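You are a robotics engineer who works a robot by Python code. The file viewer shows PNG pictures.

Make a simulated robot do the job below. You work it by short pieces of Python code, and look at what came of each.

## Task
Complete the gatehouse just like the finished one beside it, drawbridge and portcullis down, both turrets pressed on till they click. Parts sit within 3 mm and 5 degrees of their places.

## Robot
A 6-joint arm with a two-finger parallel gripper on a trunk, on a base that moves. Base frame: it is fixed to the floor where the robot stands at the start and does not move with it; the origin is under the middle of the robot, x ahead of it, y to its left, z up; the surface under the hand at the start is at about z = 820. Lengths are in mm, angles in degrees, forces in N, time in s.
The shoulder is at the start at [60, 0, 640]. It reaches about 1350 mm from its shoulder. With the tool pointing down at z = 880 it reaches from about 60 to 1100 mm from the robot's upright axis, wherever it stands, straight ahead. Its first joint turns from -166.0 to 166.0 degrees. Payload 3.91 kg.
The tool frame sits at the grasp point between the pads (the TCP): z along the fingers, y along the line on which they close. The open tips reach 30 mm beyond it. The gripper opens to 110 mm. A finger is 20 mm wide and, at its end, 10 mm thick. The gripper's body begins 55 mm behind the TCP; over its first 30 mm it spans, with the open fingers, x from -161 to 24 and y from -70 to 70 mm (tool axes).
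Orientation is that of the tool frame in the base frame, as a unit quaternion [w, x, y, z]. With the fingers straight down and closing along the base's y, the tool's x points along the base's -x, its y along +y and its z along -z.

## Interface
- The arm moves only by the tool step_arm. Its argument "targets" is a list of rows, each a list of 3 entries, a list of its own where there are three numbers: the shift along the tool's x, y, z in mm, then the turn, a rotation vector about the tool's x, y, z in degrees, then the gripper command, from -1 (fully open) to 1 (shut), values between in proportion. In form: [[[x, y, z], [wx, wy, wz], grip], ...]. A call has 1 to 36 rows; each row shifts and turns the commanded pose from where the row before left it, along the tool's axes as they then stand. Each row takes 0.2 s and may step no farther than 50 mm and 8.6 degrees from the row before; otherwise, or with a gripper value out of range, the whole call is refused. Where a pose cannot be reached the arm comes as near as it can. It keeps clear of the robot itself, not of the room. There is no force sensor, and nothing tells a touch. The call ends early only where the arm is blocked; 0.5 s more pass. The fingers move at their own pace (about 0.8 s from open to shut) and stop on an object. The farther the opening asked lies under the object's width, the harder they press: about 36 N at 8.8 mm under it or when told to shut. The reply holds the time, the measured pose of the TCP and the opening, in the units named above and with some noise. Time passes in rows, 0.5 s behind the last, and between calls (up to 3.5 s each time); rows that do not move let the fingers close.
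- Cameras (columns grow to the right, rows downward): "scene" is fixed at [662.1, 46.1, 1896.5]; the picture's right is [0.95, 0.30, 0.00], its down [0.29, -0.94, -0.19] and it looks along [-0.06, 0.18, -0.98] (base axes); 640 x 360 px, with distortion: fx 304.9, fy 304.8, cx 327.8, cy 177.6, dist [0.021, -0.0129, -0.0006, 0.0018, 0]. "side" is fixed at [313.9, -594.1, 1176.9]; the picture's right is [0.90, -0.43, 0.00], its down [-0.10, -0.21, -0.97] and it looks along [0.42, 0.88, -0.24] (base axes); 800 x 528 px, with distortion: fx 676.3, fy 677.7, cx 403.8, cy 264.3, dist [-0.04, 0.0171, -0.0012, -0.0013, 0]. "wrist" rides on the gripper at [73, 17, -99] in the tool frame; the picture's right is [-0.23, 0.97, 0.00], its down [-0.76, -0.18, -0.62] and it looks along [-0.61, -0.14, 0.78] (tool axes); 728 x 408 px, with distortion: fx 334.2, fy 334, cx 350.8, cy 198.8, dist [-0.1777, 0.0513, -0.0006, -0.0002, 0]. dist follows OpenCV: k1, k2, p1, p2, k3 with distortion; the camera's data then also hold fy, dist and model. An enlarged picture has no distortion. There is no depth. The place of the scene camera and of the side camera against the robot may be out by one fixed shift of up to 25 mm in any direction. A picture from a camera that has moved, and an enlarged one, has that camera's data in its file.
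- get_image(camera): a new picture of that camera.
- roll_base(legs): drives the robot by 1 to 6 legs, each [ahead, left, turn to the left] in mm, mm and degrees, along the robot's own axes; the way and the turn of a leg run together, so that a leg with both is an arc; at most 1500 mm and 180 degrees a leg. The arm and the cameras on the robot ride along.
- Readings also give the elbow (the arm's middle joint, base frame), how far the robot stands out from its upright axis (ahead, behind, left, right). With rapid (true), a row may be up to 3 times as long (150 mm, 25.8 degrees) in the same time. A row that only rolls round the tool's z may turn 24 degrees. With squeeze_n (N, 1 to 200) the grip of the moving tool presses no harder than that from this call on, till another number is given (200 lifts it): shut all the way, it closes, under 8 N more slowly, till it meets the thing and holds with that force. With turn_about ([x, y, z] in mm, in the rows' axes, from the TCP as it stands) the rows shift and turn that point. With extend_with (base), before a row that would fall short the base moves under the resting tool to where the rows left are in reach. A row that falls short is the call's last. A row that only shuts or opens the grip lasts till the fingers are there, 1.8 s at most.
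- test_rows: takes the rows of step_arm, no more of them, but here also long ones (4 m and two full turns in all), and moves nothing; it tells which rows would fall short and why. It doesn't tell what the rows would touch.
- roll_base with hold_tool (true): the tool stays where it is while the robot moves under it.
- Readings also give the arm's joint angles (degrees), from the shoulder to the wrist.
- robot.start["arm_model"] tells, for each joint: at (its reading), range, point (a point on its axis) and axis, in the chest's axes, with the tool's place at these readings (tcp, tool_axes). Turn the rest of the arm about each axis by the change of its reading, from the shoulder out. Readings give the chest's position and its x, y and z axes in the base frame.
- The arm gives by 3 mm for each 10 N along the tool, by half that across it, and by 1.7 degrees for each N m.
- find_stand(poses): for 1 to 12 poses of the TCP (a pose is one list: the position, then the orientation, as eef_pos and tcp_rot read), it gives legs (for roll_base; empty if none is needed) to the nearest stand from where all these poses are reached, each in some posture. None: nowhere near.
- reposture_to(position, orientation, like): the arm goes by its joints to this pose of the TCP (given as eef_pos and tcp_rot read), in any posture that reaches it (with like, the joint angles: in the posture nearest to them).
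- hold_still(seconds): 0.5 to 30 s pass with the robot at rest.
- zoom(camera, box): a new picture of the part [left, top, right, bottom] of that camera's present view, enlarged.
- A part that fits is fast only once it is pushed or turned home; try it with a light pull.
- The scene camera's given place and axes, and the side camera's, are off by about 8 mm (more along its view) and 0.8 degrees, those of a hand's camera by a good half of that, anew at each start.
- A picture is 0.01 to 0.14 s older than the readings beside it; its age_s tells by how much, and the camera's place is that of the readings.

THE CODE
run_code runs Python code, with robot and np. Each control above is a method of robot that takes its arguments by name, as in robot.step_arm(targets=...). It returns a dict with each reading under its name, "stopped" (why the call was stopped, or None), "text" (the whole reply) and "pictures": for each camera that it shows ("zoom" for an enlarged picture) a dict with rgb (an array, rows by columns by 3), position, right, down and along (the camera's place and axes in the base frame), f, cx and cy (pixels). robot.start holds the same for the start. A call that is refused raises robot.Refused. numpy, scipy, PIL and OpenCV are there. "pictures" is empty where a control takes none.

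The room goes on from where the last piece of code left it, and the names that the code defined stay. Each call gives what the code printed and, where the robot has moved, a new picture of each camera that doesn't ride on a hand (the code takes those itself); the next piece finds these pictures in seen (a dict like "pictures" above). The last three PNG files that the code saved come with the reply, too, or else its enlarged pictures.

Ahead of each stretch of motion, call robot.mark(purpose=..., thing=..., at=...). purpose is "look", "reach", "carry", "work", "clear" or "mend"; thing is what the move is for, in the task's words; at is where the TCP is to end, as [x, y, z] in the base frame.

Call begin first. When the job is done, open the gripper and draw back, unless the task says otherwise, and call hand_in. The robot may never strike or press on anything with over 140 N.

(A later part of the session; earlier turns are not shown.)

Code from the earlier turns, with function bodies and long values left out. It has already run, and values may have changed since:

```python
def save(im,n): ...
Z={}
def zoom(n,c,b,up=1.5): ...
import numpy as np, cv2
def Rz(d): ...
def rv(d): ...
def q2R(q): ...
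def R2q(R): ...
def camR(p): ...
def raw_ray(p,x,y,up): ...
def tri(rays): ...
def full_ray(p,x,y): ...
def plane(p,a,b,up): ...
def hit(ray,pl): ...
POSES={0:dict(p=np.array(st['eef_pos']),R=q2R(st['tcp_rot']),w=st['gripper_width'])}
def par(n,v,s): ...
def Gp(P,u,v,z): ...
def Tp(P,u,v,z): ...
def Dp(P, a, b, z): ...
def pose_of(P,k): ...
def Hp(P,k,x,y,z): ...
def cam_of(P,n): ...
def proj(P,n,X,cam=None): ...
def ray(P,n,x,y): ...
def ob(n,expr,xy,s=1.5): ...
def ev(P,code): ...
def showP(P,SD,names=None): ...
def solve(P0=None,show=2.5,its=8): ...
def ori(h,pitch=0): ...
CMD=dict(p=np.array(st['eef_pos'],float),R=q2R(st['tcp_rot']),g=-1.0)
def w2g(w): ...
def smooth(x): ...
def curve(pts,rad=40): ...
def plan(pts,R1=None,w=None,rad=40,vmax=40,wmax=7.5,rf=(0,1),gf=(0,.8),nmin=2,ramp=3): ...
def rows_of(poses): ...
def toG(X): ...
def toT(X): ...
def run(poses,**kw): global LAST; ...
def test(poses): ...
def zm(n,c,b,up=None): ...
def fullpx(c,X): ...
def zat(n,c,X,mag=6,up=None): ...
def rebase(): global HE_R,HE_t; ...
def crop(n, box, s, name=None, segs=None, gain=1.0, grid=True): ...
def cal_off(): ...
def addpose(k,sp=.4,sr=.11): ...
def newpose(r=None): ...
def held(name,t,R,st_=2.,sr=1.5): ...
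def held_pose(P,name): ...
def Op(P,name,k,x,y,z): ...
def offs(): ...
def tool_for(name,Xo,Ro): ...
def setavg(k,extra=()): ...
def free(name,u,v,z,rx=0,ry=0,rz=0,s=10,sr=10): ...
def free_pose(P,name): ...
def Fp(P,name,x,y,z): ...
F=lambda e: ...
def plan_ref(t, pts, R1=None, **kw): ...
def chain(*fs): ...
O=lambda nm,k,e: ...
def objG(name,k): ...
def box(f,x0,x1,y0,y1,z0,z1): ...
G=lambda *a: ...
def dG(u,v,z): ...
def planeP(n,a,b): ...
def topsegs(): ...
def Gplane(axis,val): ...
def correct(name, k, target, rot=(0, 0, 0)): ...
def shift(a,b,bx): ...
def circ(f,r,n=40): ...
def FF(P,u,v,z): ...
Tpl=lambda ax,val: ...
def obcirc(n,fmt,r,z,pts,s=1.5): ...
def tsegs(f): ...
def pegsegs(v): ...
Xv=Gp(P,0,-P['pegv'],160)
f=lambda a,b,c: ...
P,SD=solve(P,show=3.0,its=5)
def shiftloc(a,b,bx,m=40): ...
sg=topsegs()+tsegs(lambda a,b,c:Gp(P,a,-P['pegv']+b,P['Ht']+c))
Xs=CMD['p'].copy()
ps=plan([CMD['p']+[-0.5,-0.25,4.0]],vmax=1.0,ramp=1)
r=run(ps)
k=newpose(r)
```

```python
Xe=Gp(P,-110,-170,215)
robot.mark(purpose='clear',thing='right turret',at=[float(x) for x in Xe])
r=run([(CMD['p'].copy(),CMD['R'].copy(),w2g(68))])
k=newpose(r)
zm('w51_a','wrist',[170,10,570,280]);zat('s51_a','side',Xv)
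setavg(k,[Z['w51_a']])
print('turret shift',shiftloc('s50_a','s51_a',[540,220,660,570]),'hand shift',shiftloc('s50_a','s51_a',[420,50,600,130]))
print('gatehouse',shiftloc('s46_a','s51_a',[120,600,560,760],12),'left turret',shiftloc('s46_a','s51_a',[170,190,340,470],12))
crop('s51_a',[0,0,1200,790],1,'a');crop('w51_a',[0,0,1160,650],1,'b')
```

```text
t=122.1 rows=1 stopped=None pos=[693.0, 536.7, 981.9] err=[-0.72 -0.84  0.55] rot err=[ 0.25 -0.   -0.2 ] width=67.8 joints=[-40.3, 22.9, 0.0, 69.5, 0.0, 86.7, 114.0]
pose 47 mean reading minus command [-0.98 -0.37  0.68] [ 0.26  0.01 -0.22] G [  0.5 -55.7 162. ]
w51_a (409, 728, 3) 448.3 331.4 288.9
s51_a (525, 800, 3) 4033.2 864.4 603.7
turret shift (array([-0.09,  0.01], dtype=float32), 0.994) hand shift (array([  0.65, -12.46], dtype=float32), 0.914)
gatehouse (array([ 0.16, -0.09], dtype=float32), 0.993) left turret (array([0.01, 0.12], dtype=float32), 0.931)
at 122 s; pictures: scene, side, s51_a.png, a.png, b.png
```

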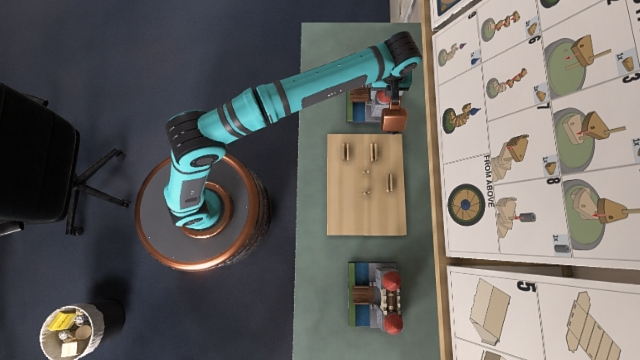

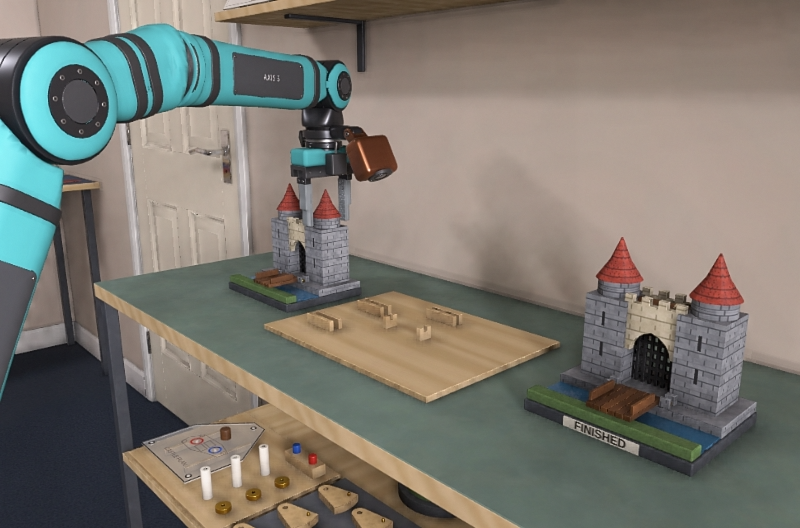

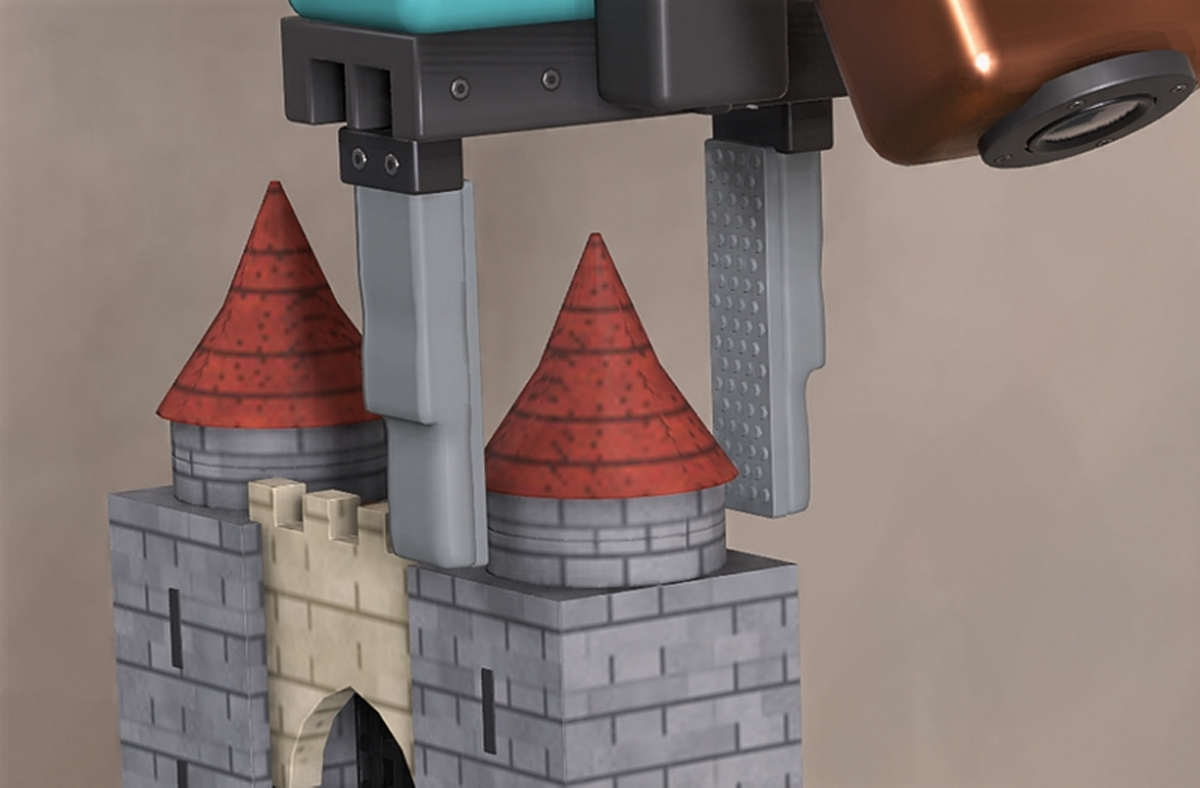

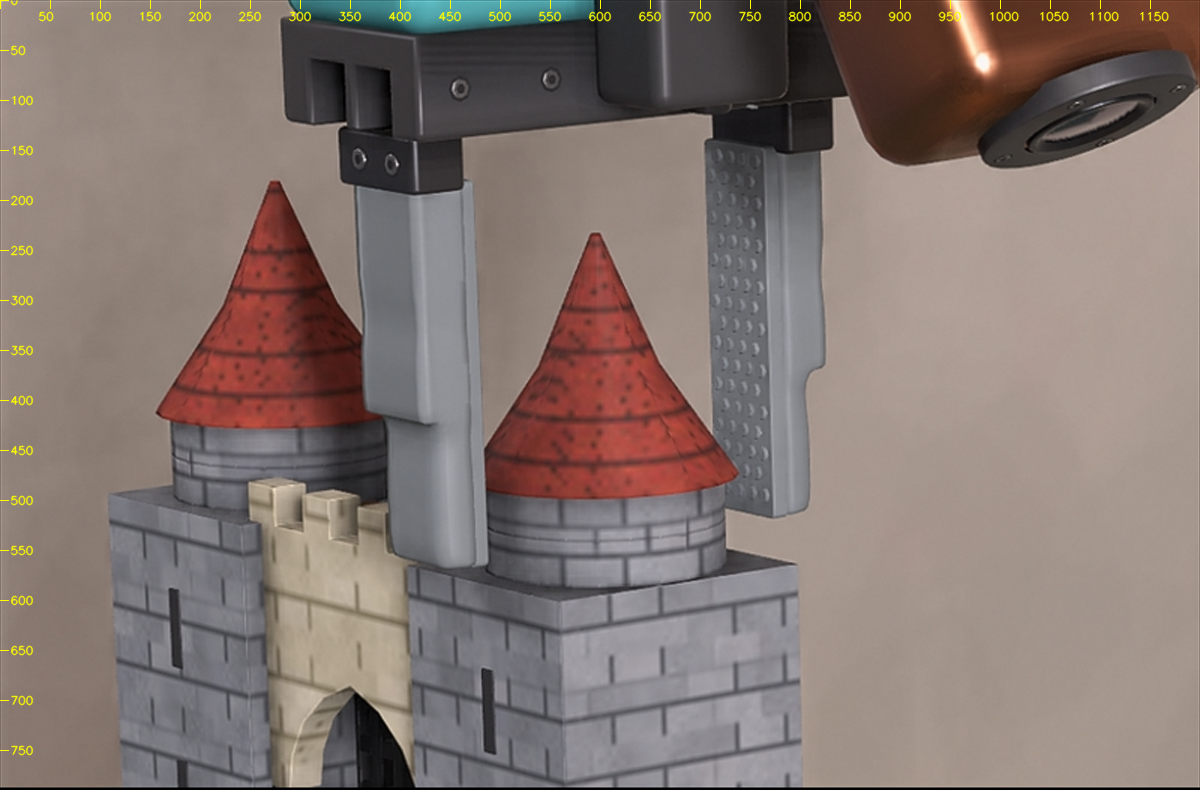

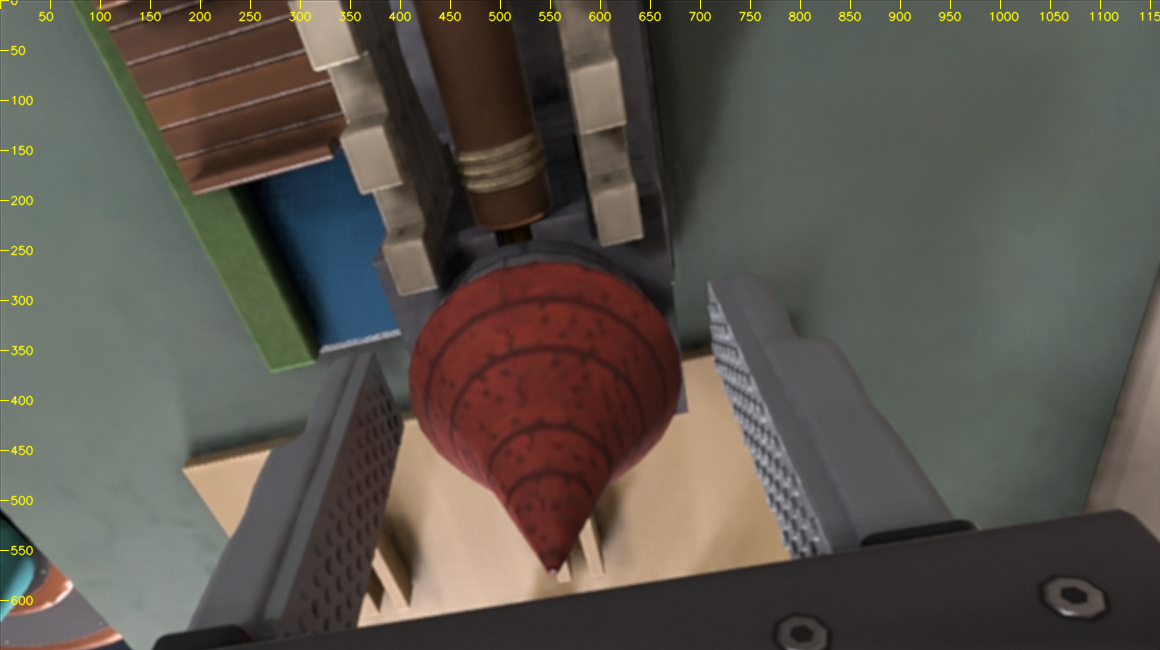

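```python
Xe=Gp(P,-230,-135,225)
robot.mark(purpose='clear',thing='right turret',at=[float(x) for x in Xe])
ps=plan([CMD['p']+dG(0,-10,35),Gp(P,-10,-125,222),Xe],w=110,rad=[20,50],vmax=35,gf=(.08,.55),ramp=4)
for p,R,g in ps: print(toG(p).round(0),round(55*(1-g)))
print(robot.test_rows(targets=rows_of(ps))['text'])
r=run(ps,squeeze_n=200)
k=newpose(r)
zat('s52_a','side',Gp(P,-20,0,95),3.6);zat('c52_a','scene',Gp(P,-25,0,80),4.5)
Fp=lambda u,v,z:np.array([P['Fx'],P['Fy'],P['zt']])+Rz(P['Fth'])@np.array([u,v,z],float)
zat('c52_f','scene',Fp(-25,0,80),4.5);zat('s52_f','side',Fp(-20,0,95),2.1)
crop('s52_a',[0,0,1200,790],1,'a',gain=1.15);crop('s52_f',[0,0,1200,790],1,'b',gain=1.15)
A=crop('c52_a',[290,0,990,716],1,gain=1.2);B=crop('c52_f',[290,0,990,716],1,gain=1.2);save(np.hstack([A,B]),'c.png')
```

```text
[  2. -57. 167.] 68
[  2. -61. 180.] 68
[ -0. -74. 198.] 73
[  -6. -100.  211.] 82
[ -28. -121.  220.] 91
[ -60. -127.  223.] 101
[ -92. -129.  223.] 110
[-125. -130.  224.] 110
[-158. -132.  224.] 110
[-188. -133.  224.] 110
[-210. -134.  225.] 110
[-224. -135.  225.] 110
[-230. -135.  225.] 110
every row is in reach
t=125.2 rows=13 stopped=None pos=[492.7, 393.3, 1045.2] err=[-2.  -1.7  0.2] rot err=[ 0.09 -0.02 -0.36] width=109.4 joints=[-42.4, -1.4, 0.0, 94.3, -0.2, 86.5, 116.1]
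pose 48 mean reading minus command [-1.85 -1.48  0.22] [ 0.05 -0.06 -0.22] G [-232.2 -135.9  225.2]
s52_a (525, 800, 3) 2411.4 771.2 350.5
c52_a (358, 640, 3) 1370.1 113.8 580.1
c52_f (358, 640, 3) 1370.1 87.3 -360.0
s52_f (525, 800, 3) 1394.1 -31.4 118.9
at 125 s; pictures: scene, side, a.png, b.png, c.png
```

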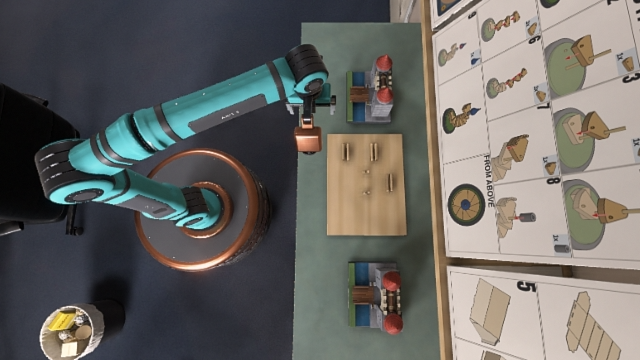

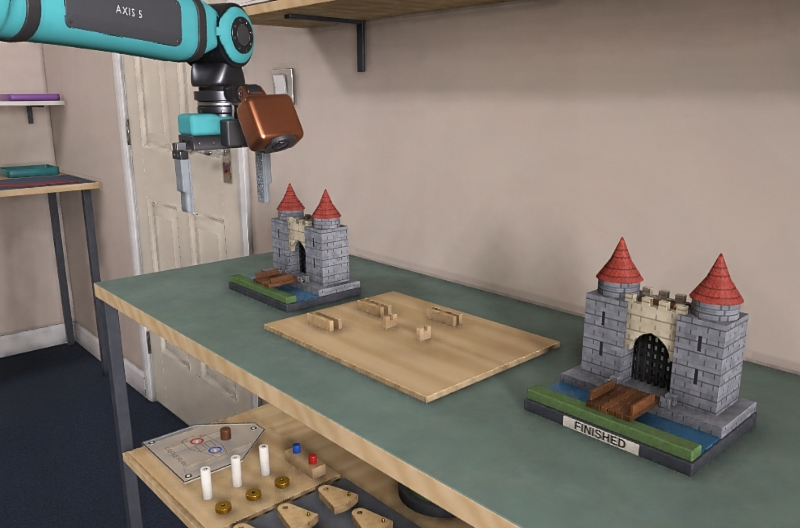

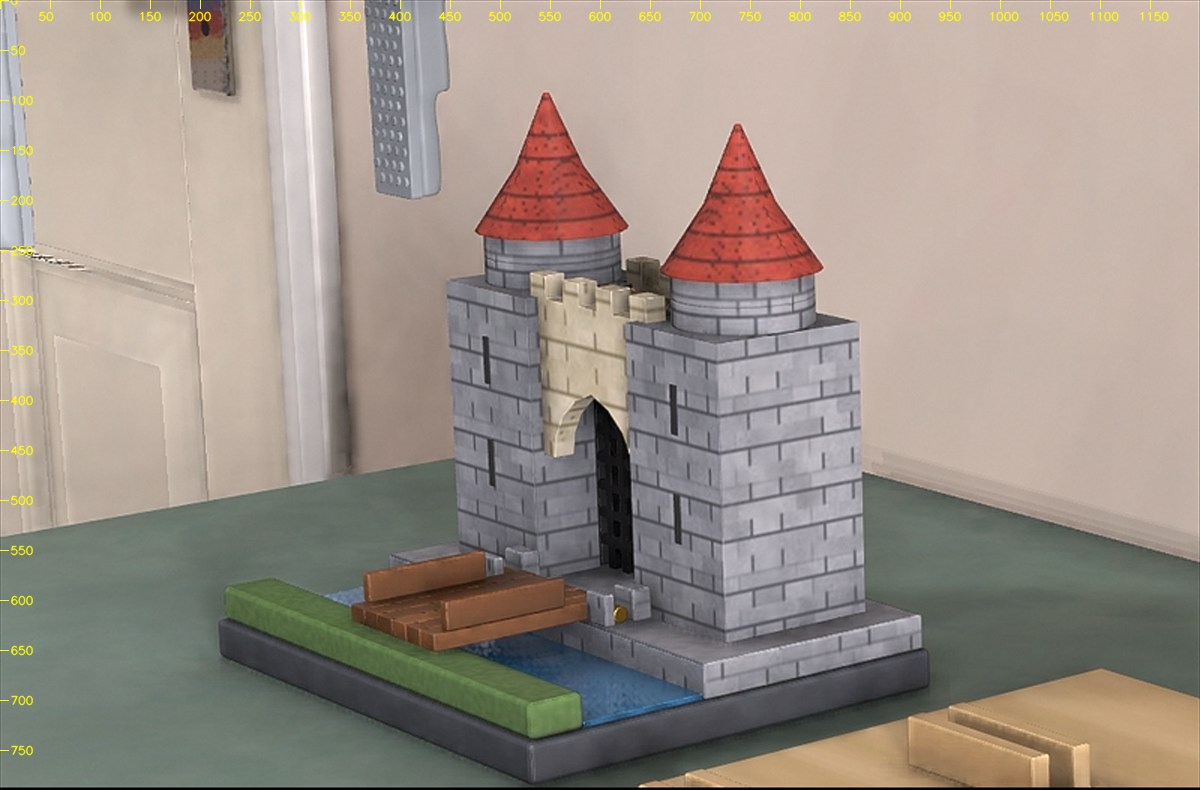

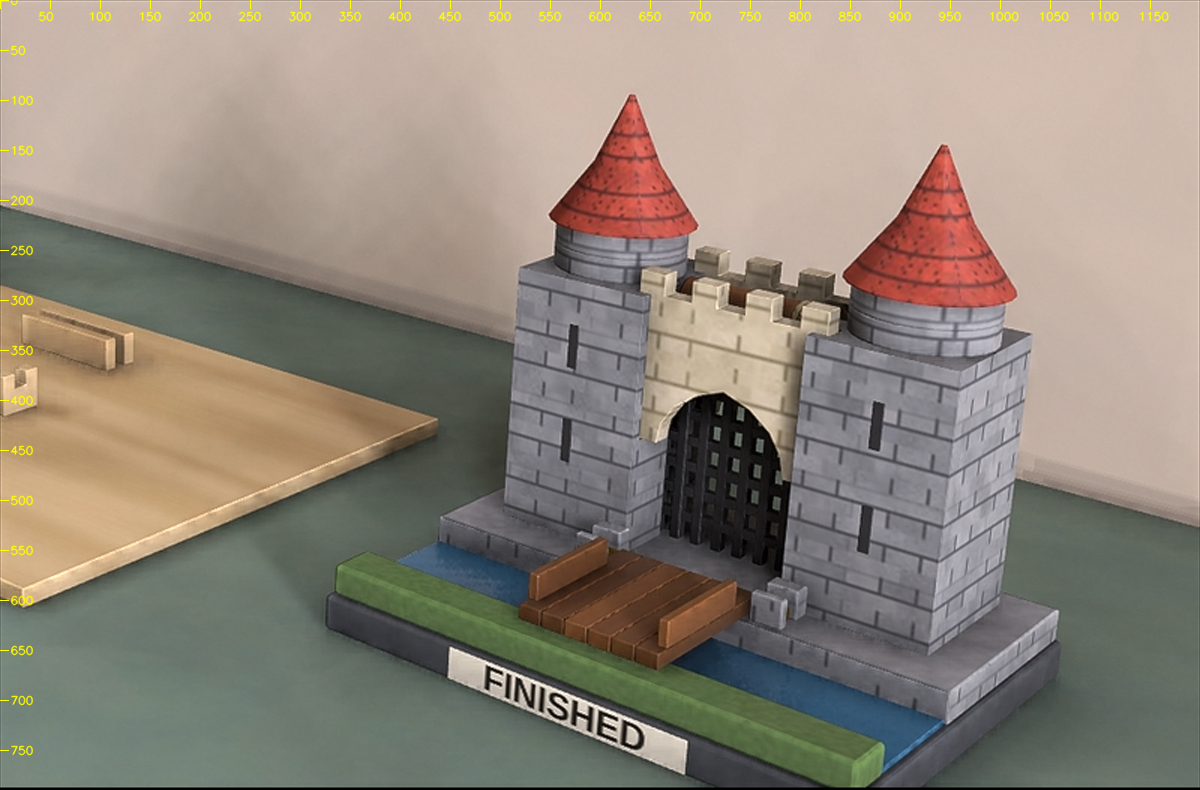

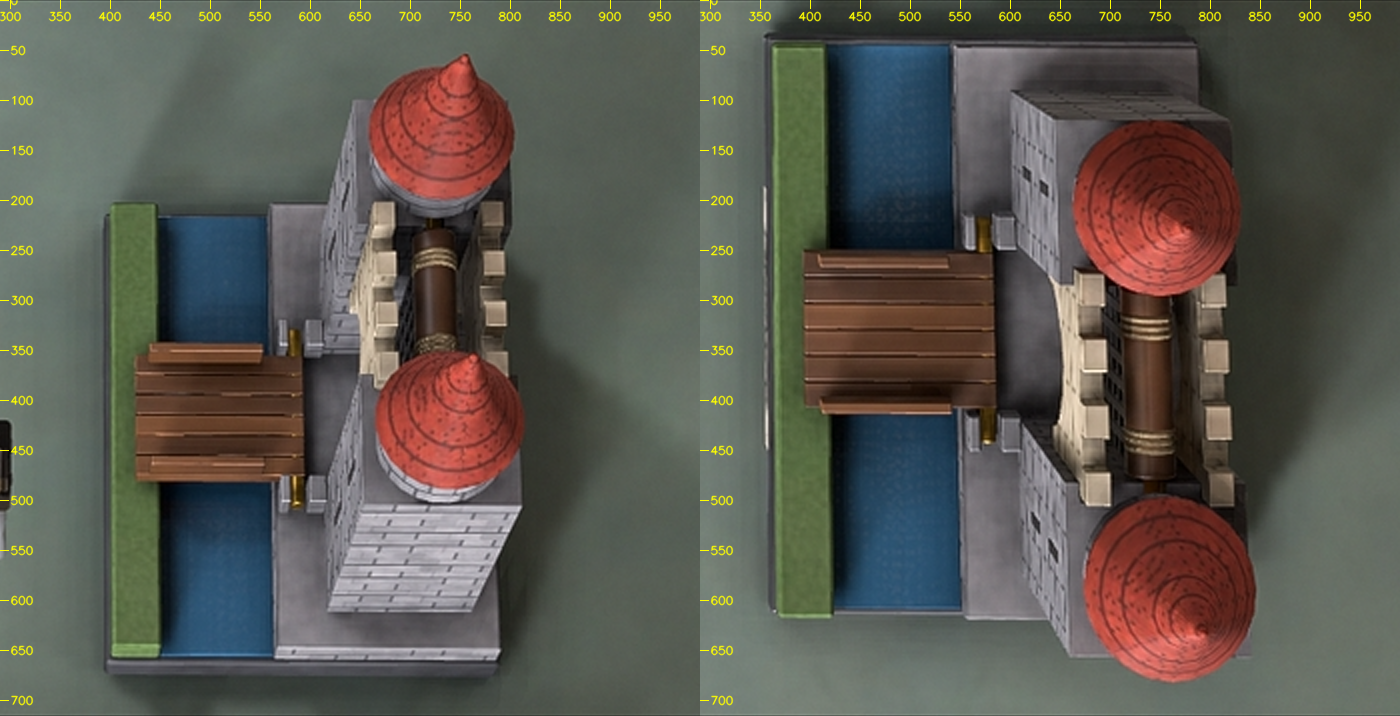

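```python
from scipy.optimize import least_squares
def tri(obs,X0): 
    s=least_squares(lambda X:np.concatenate([proj(P,n,X)-np.array(xy) for n,xy in obs]),X0);return s.x,np.abs(s.fun).max()
toF=lambda X:Rz(P['Fth']).T@(X-np.array([P['Fx'],P['Fy'],P['zt']]))
pairs={'left apex':(((546,94),(754,57)),((632,96),(1472-700+0,226))),
       'right apex':(((738,125),(763,356)),((944,146),(1492-700,629))),
       'bridge front right top':(((431,637),(428,480)),((657,656),(1096-700+0,408))),
       'bridge front left top':(((353,607),(425,357)),((520,611),(1094-700,251)))}
for nm,(a,b) in pairs.items():
    # mosaic x -> picture x: left half +290, right half: x-700+290
    Xa,ea=tri([('s52_a',a[0]),('c52_a',a[1])],Gp(P,0,0,100))
    Xb,eb=tri([('s52_f',b[0]),('c52_f',b[1])],Fp(0,0,100))
    print(nm,toG(Xa).round(1),round(ea,1),'| finished',toF(Xb).round(1),round(eb,1))
zat('s53_a','side',Gp(P,-50,0,50),6);zat('s53_b','side',Gp(P,0,0,150),6)
sg2=topsegs()+tsegs(lambda a,b,c:Gp(P,a,-P['pegv']+b,P['Ht']+c))+tsegs(lambda a,b,c:Gp(P,a,P['pegv']+b,P['Ht']+c))
sg2+=[[Gp(P,-P['Fwu']-3.8,v,P['Fwz']) for v in(-35,35)]]
crop('s53_a',[0,0,1200,790],1,'a',gain=1.7);crop('s53_b',[0,0,1200,790],1,'b',gain=1.15,segs=sg2)
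save(np.vstack([np.asarray(robot.start['pictures']['side']['rgb']),np.asarray(robot.get_image(camera='side')['pictures']['side']['rgb'])]),'c.png')
```

```text
left apex [ -0.2  56.8 191.1] 0.2 | finished [ -1.6  57.1 190.8] 2.2
right apex [ -0.3 -57.2 191.2] 0.7 | finished [ -0.  -56.4 190.6] 1.4
bridge front right top [-105.7  -27.3   30.7] 3.2 | finished [-105.   -26.3   30.9] 1.6
bridge front left top [-105.1   25.4   30.5] 0.5 | finished [-104.6   25.9   28.4] 0.1
s53_a (525, 800, 3) 4025.8 1096.2 251.7
s53_b (525, 800, 3) 4033.2 974.9 591.7
at 125 s; pictures: a.png, b.png, c.png
```

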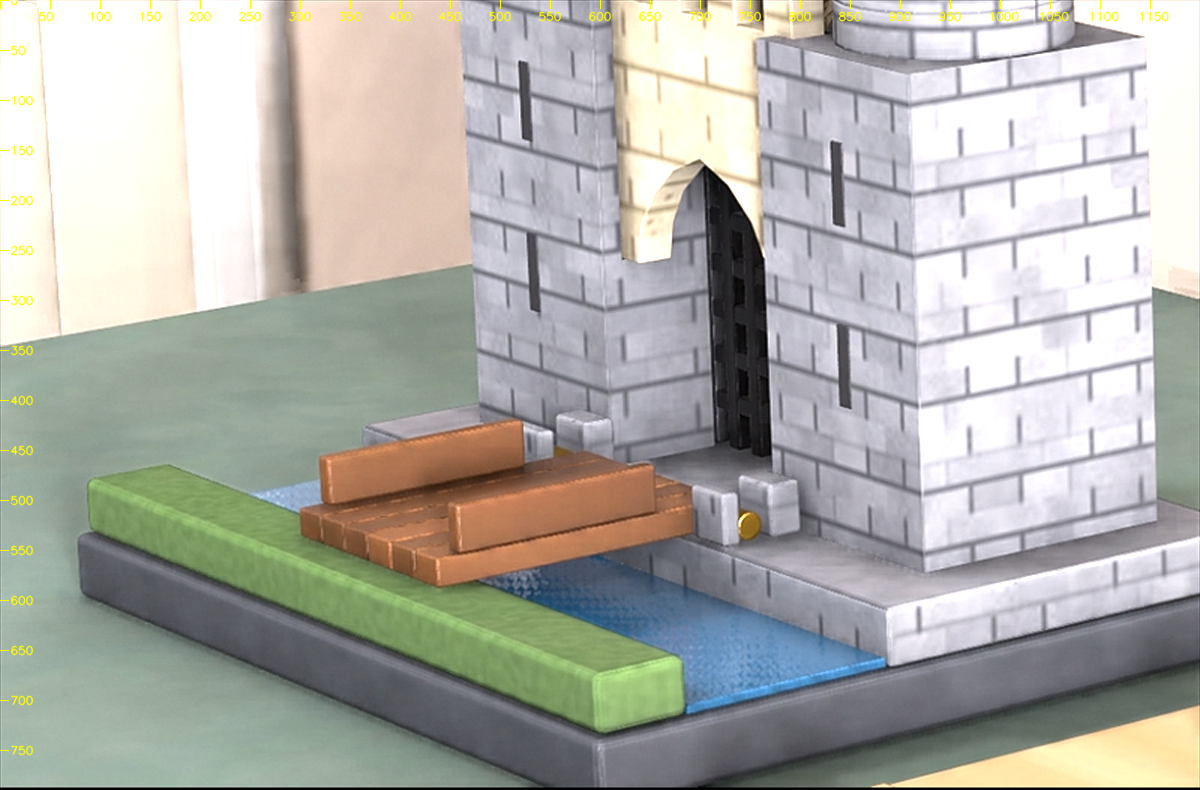

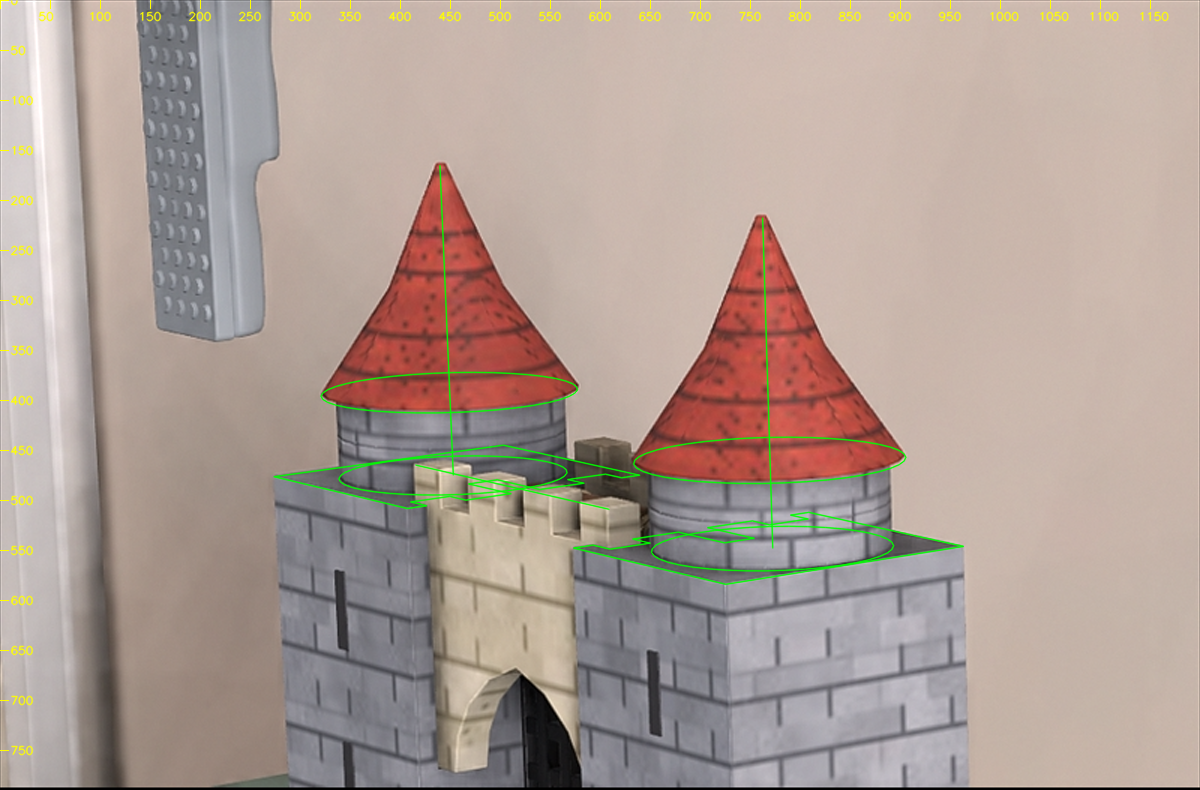

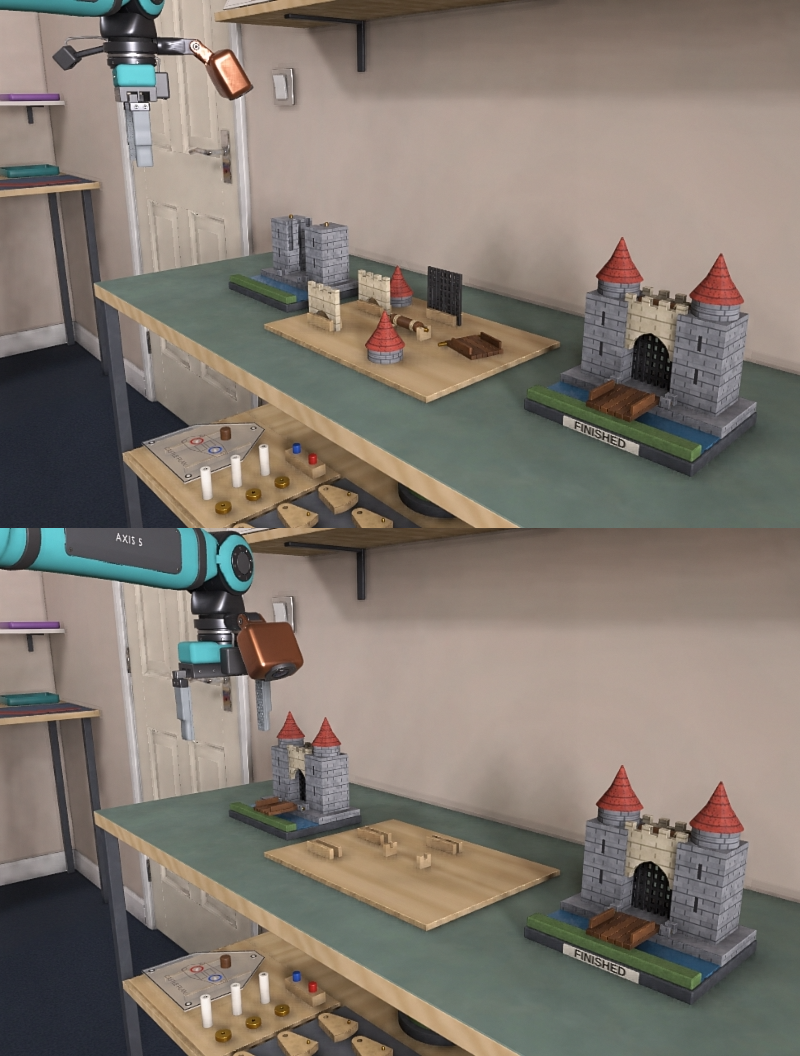

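Request:
hand_in()

```text
Handed in.
```

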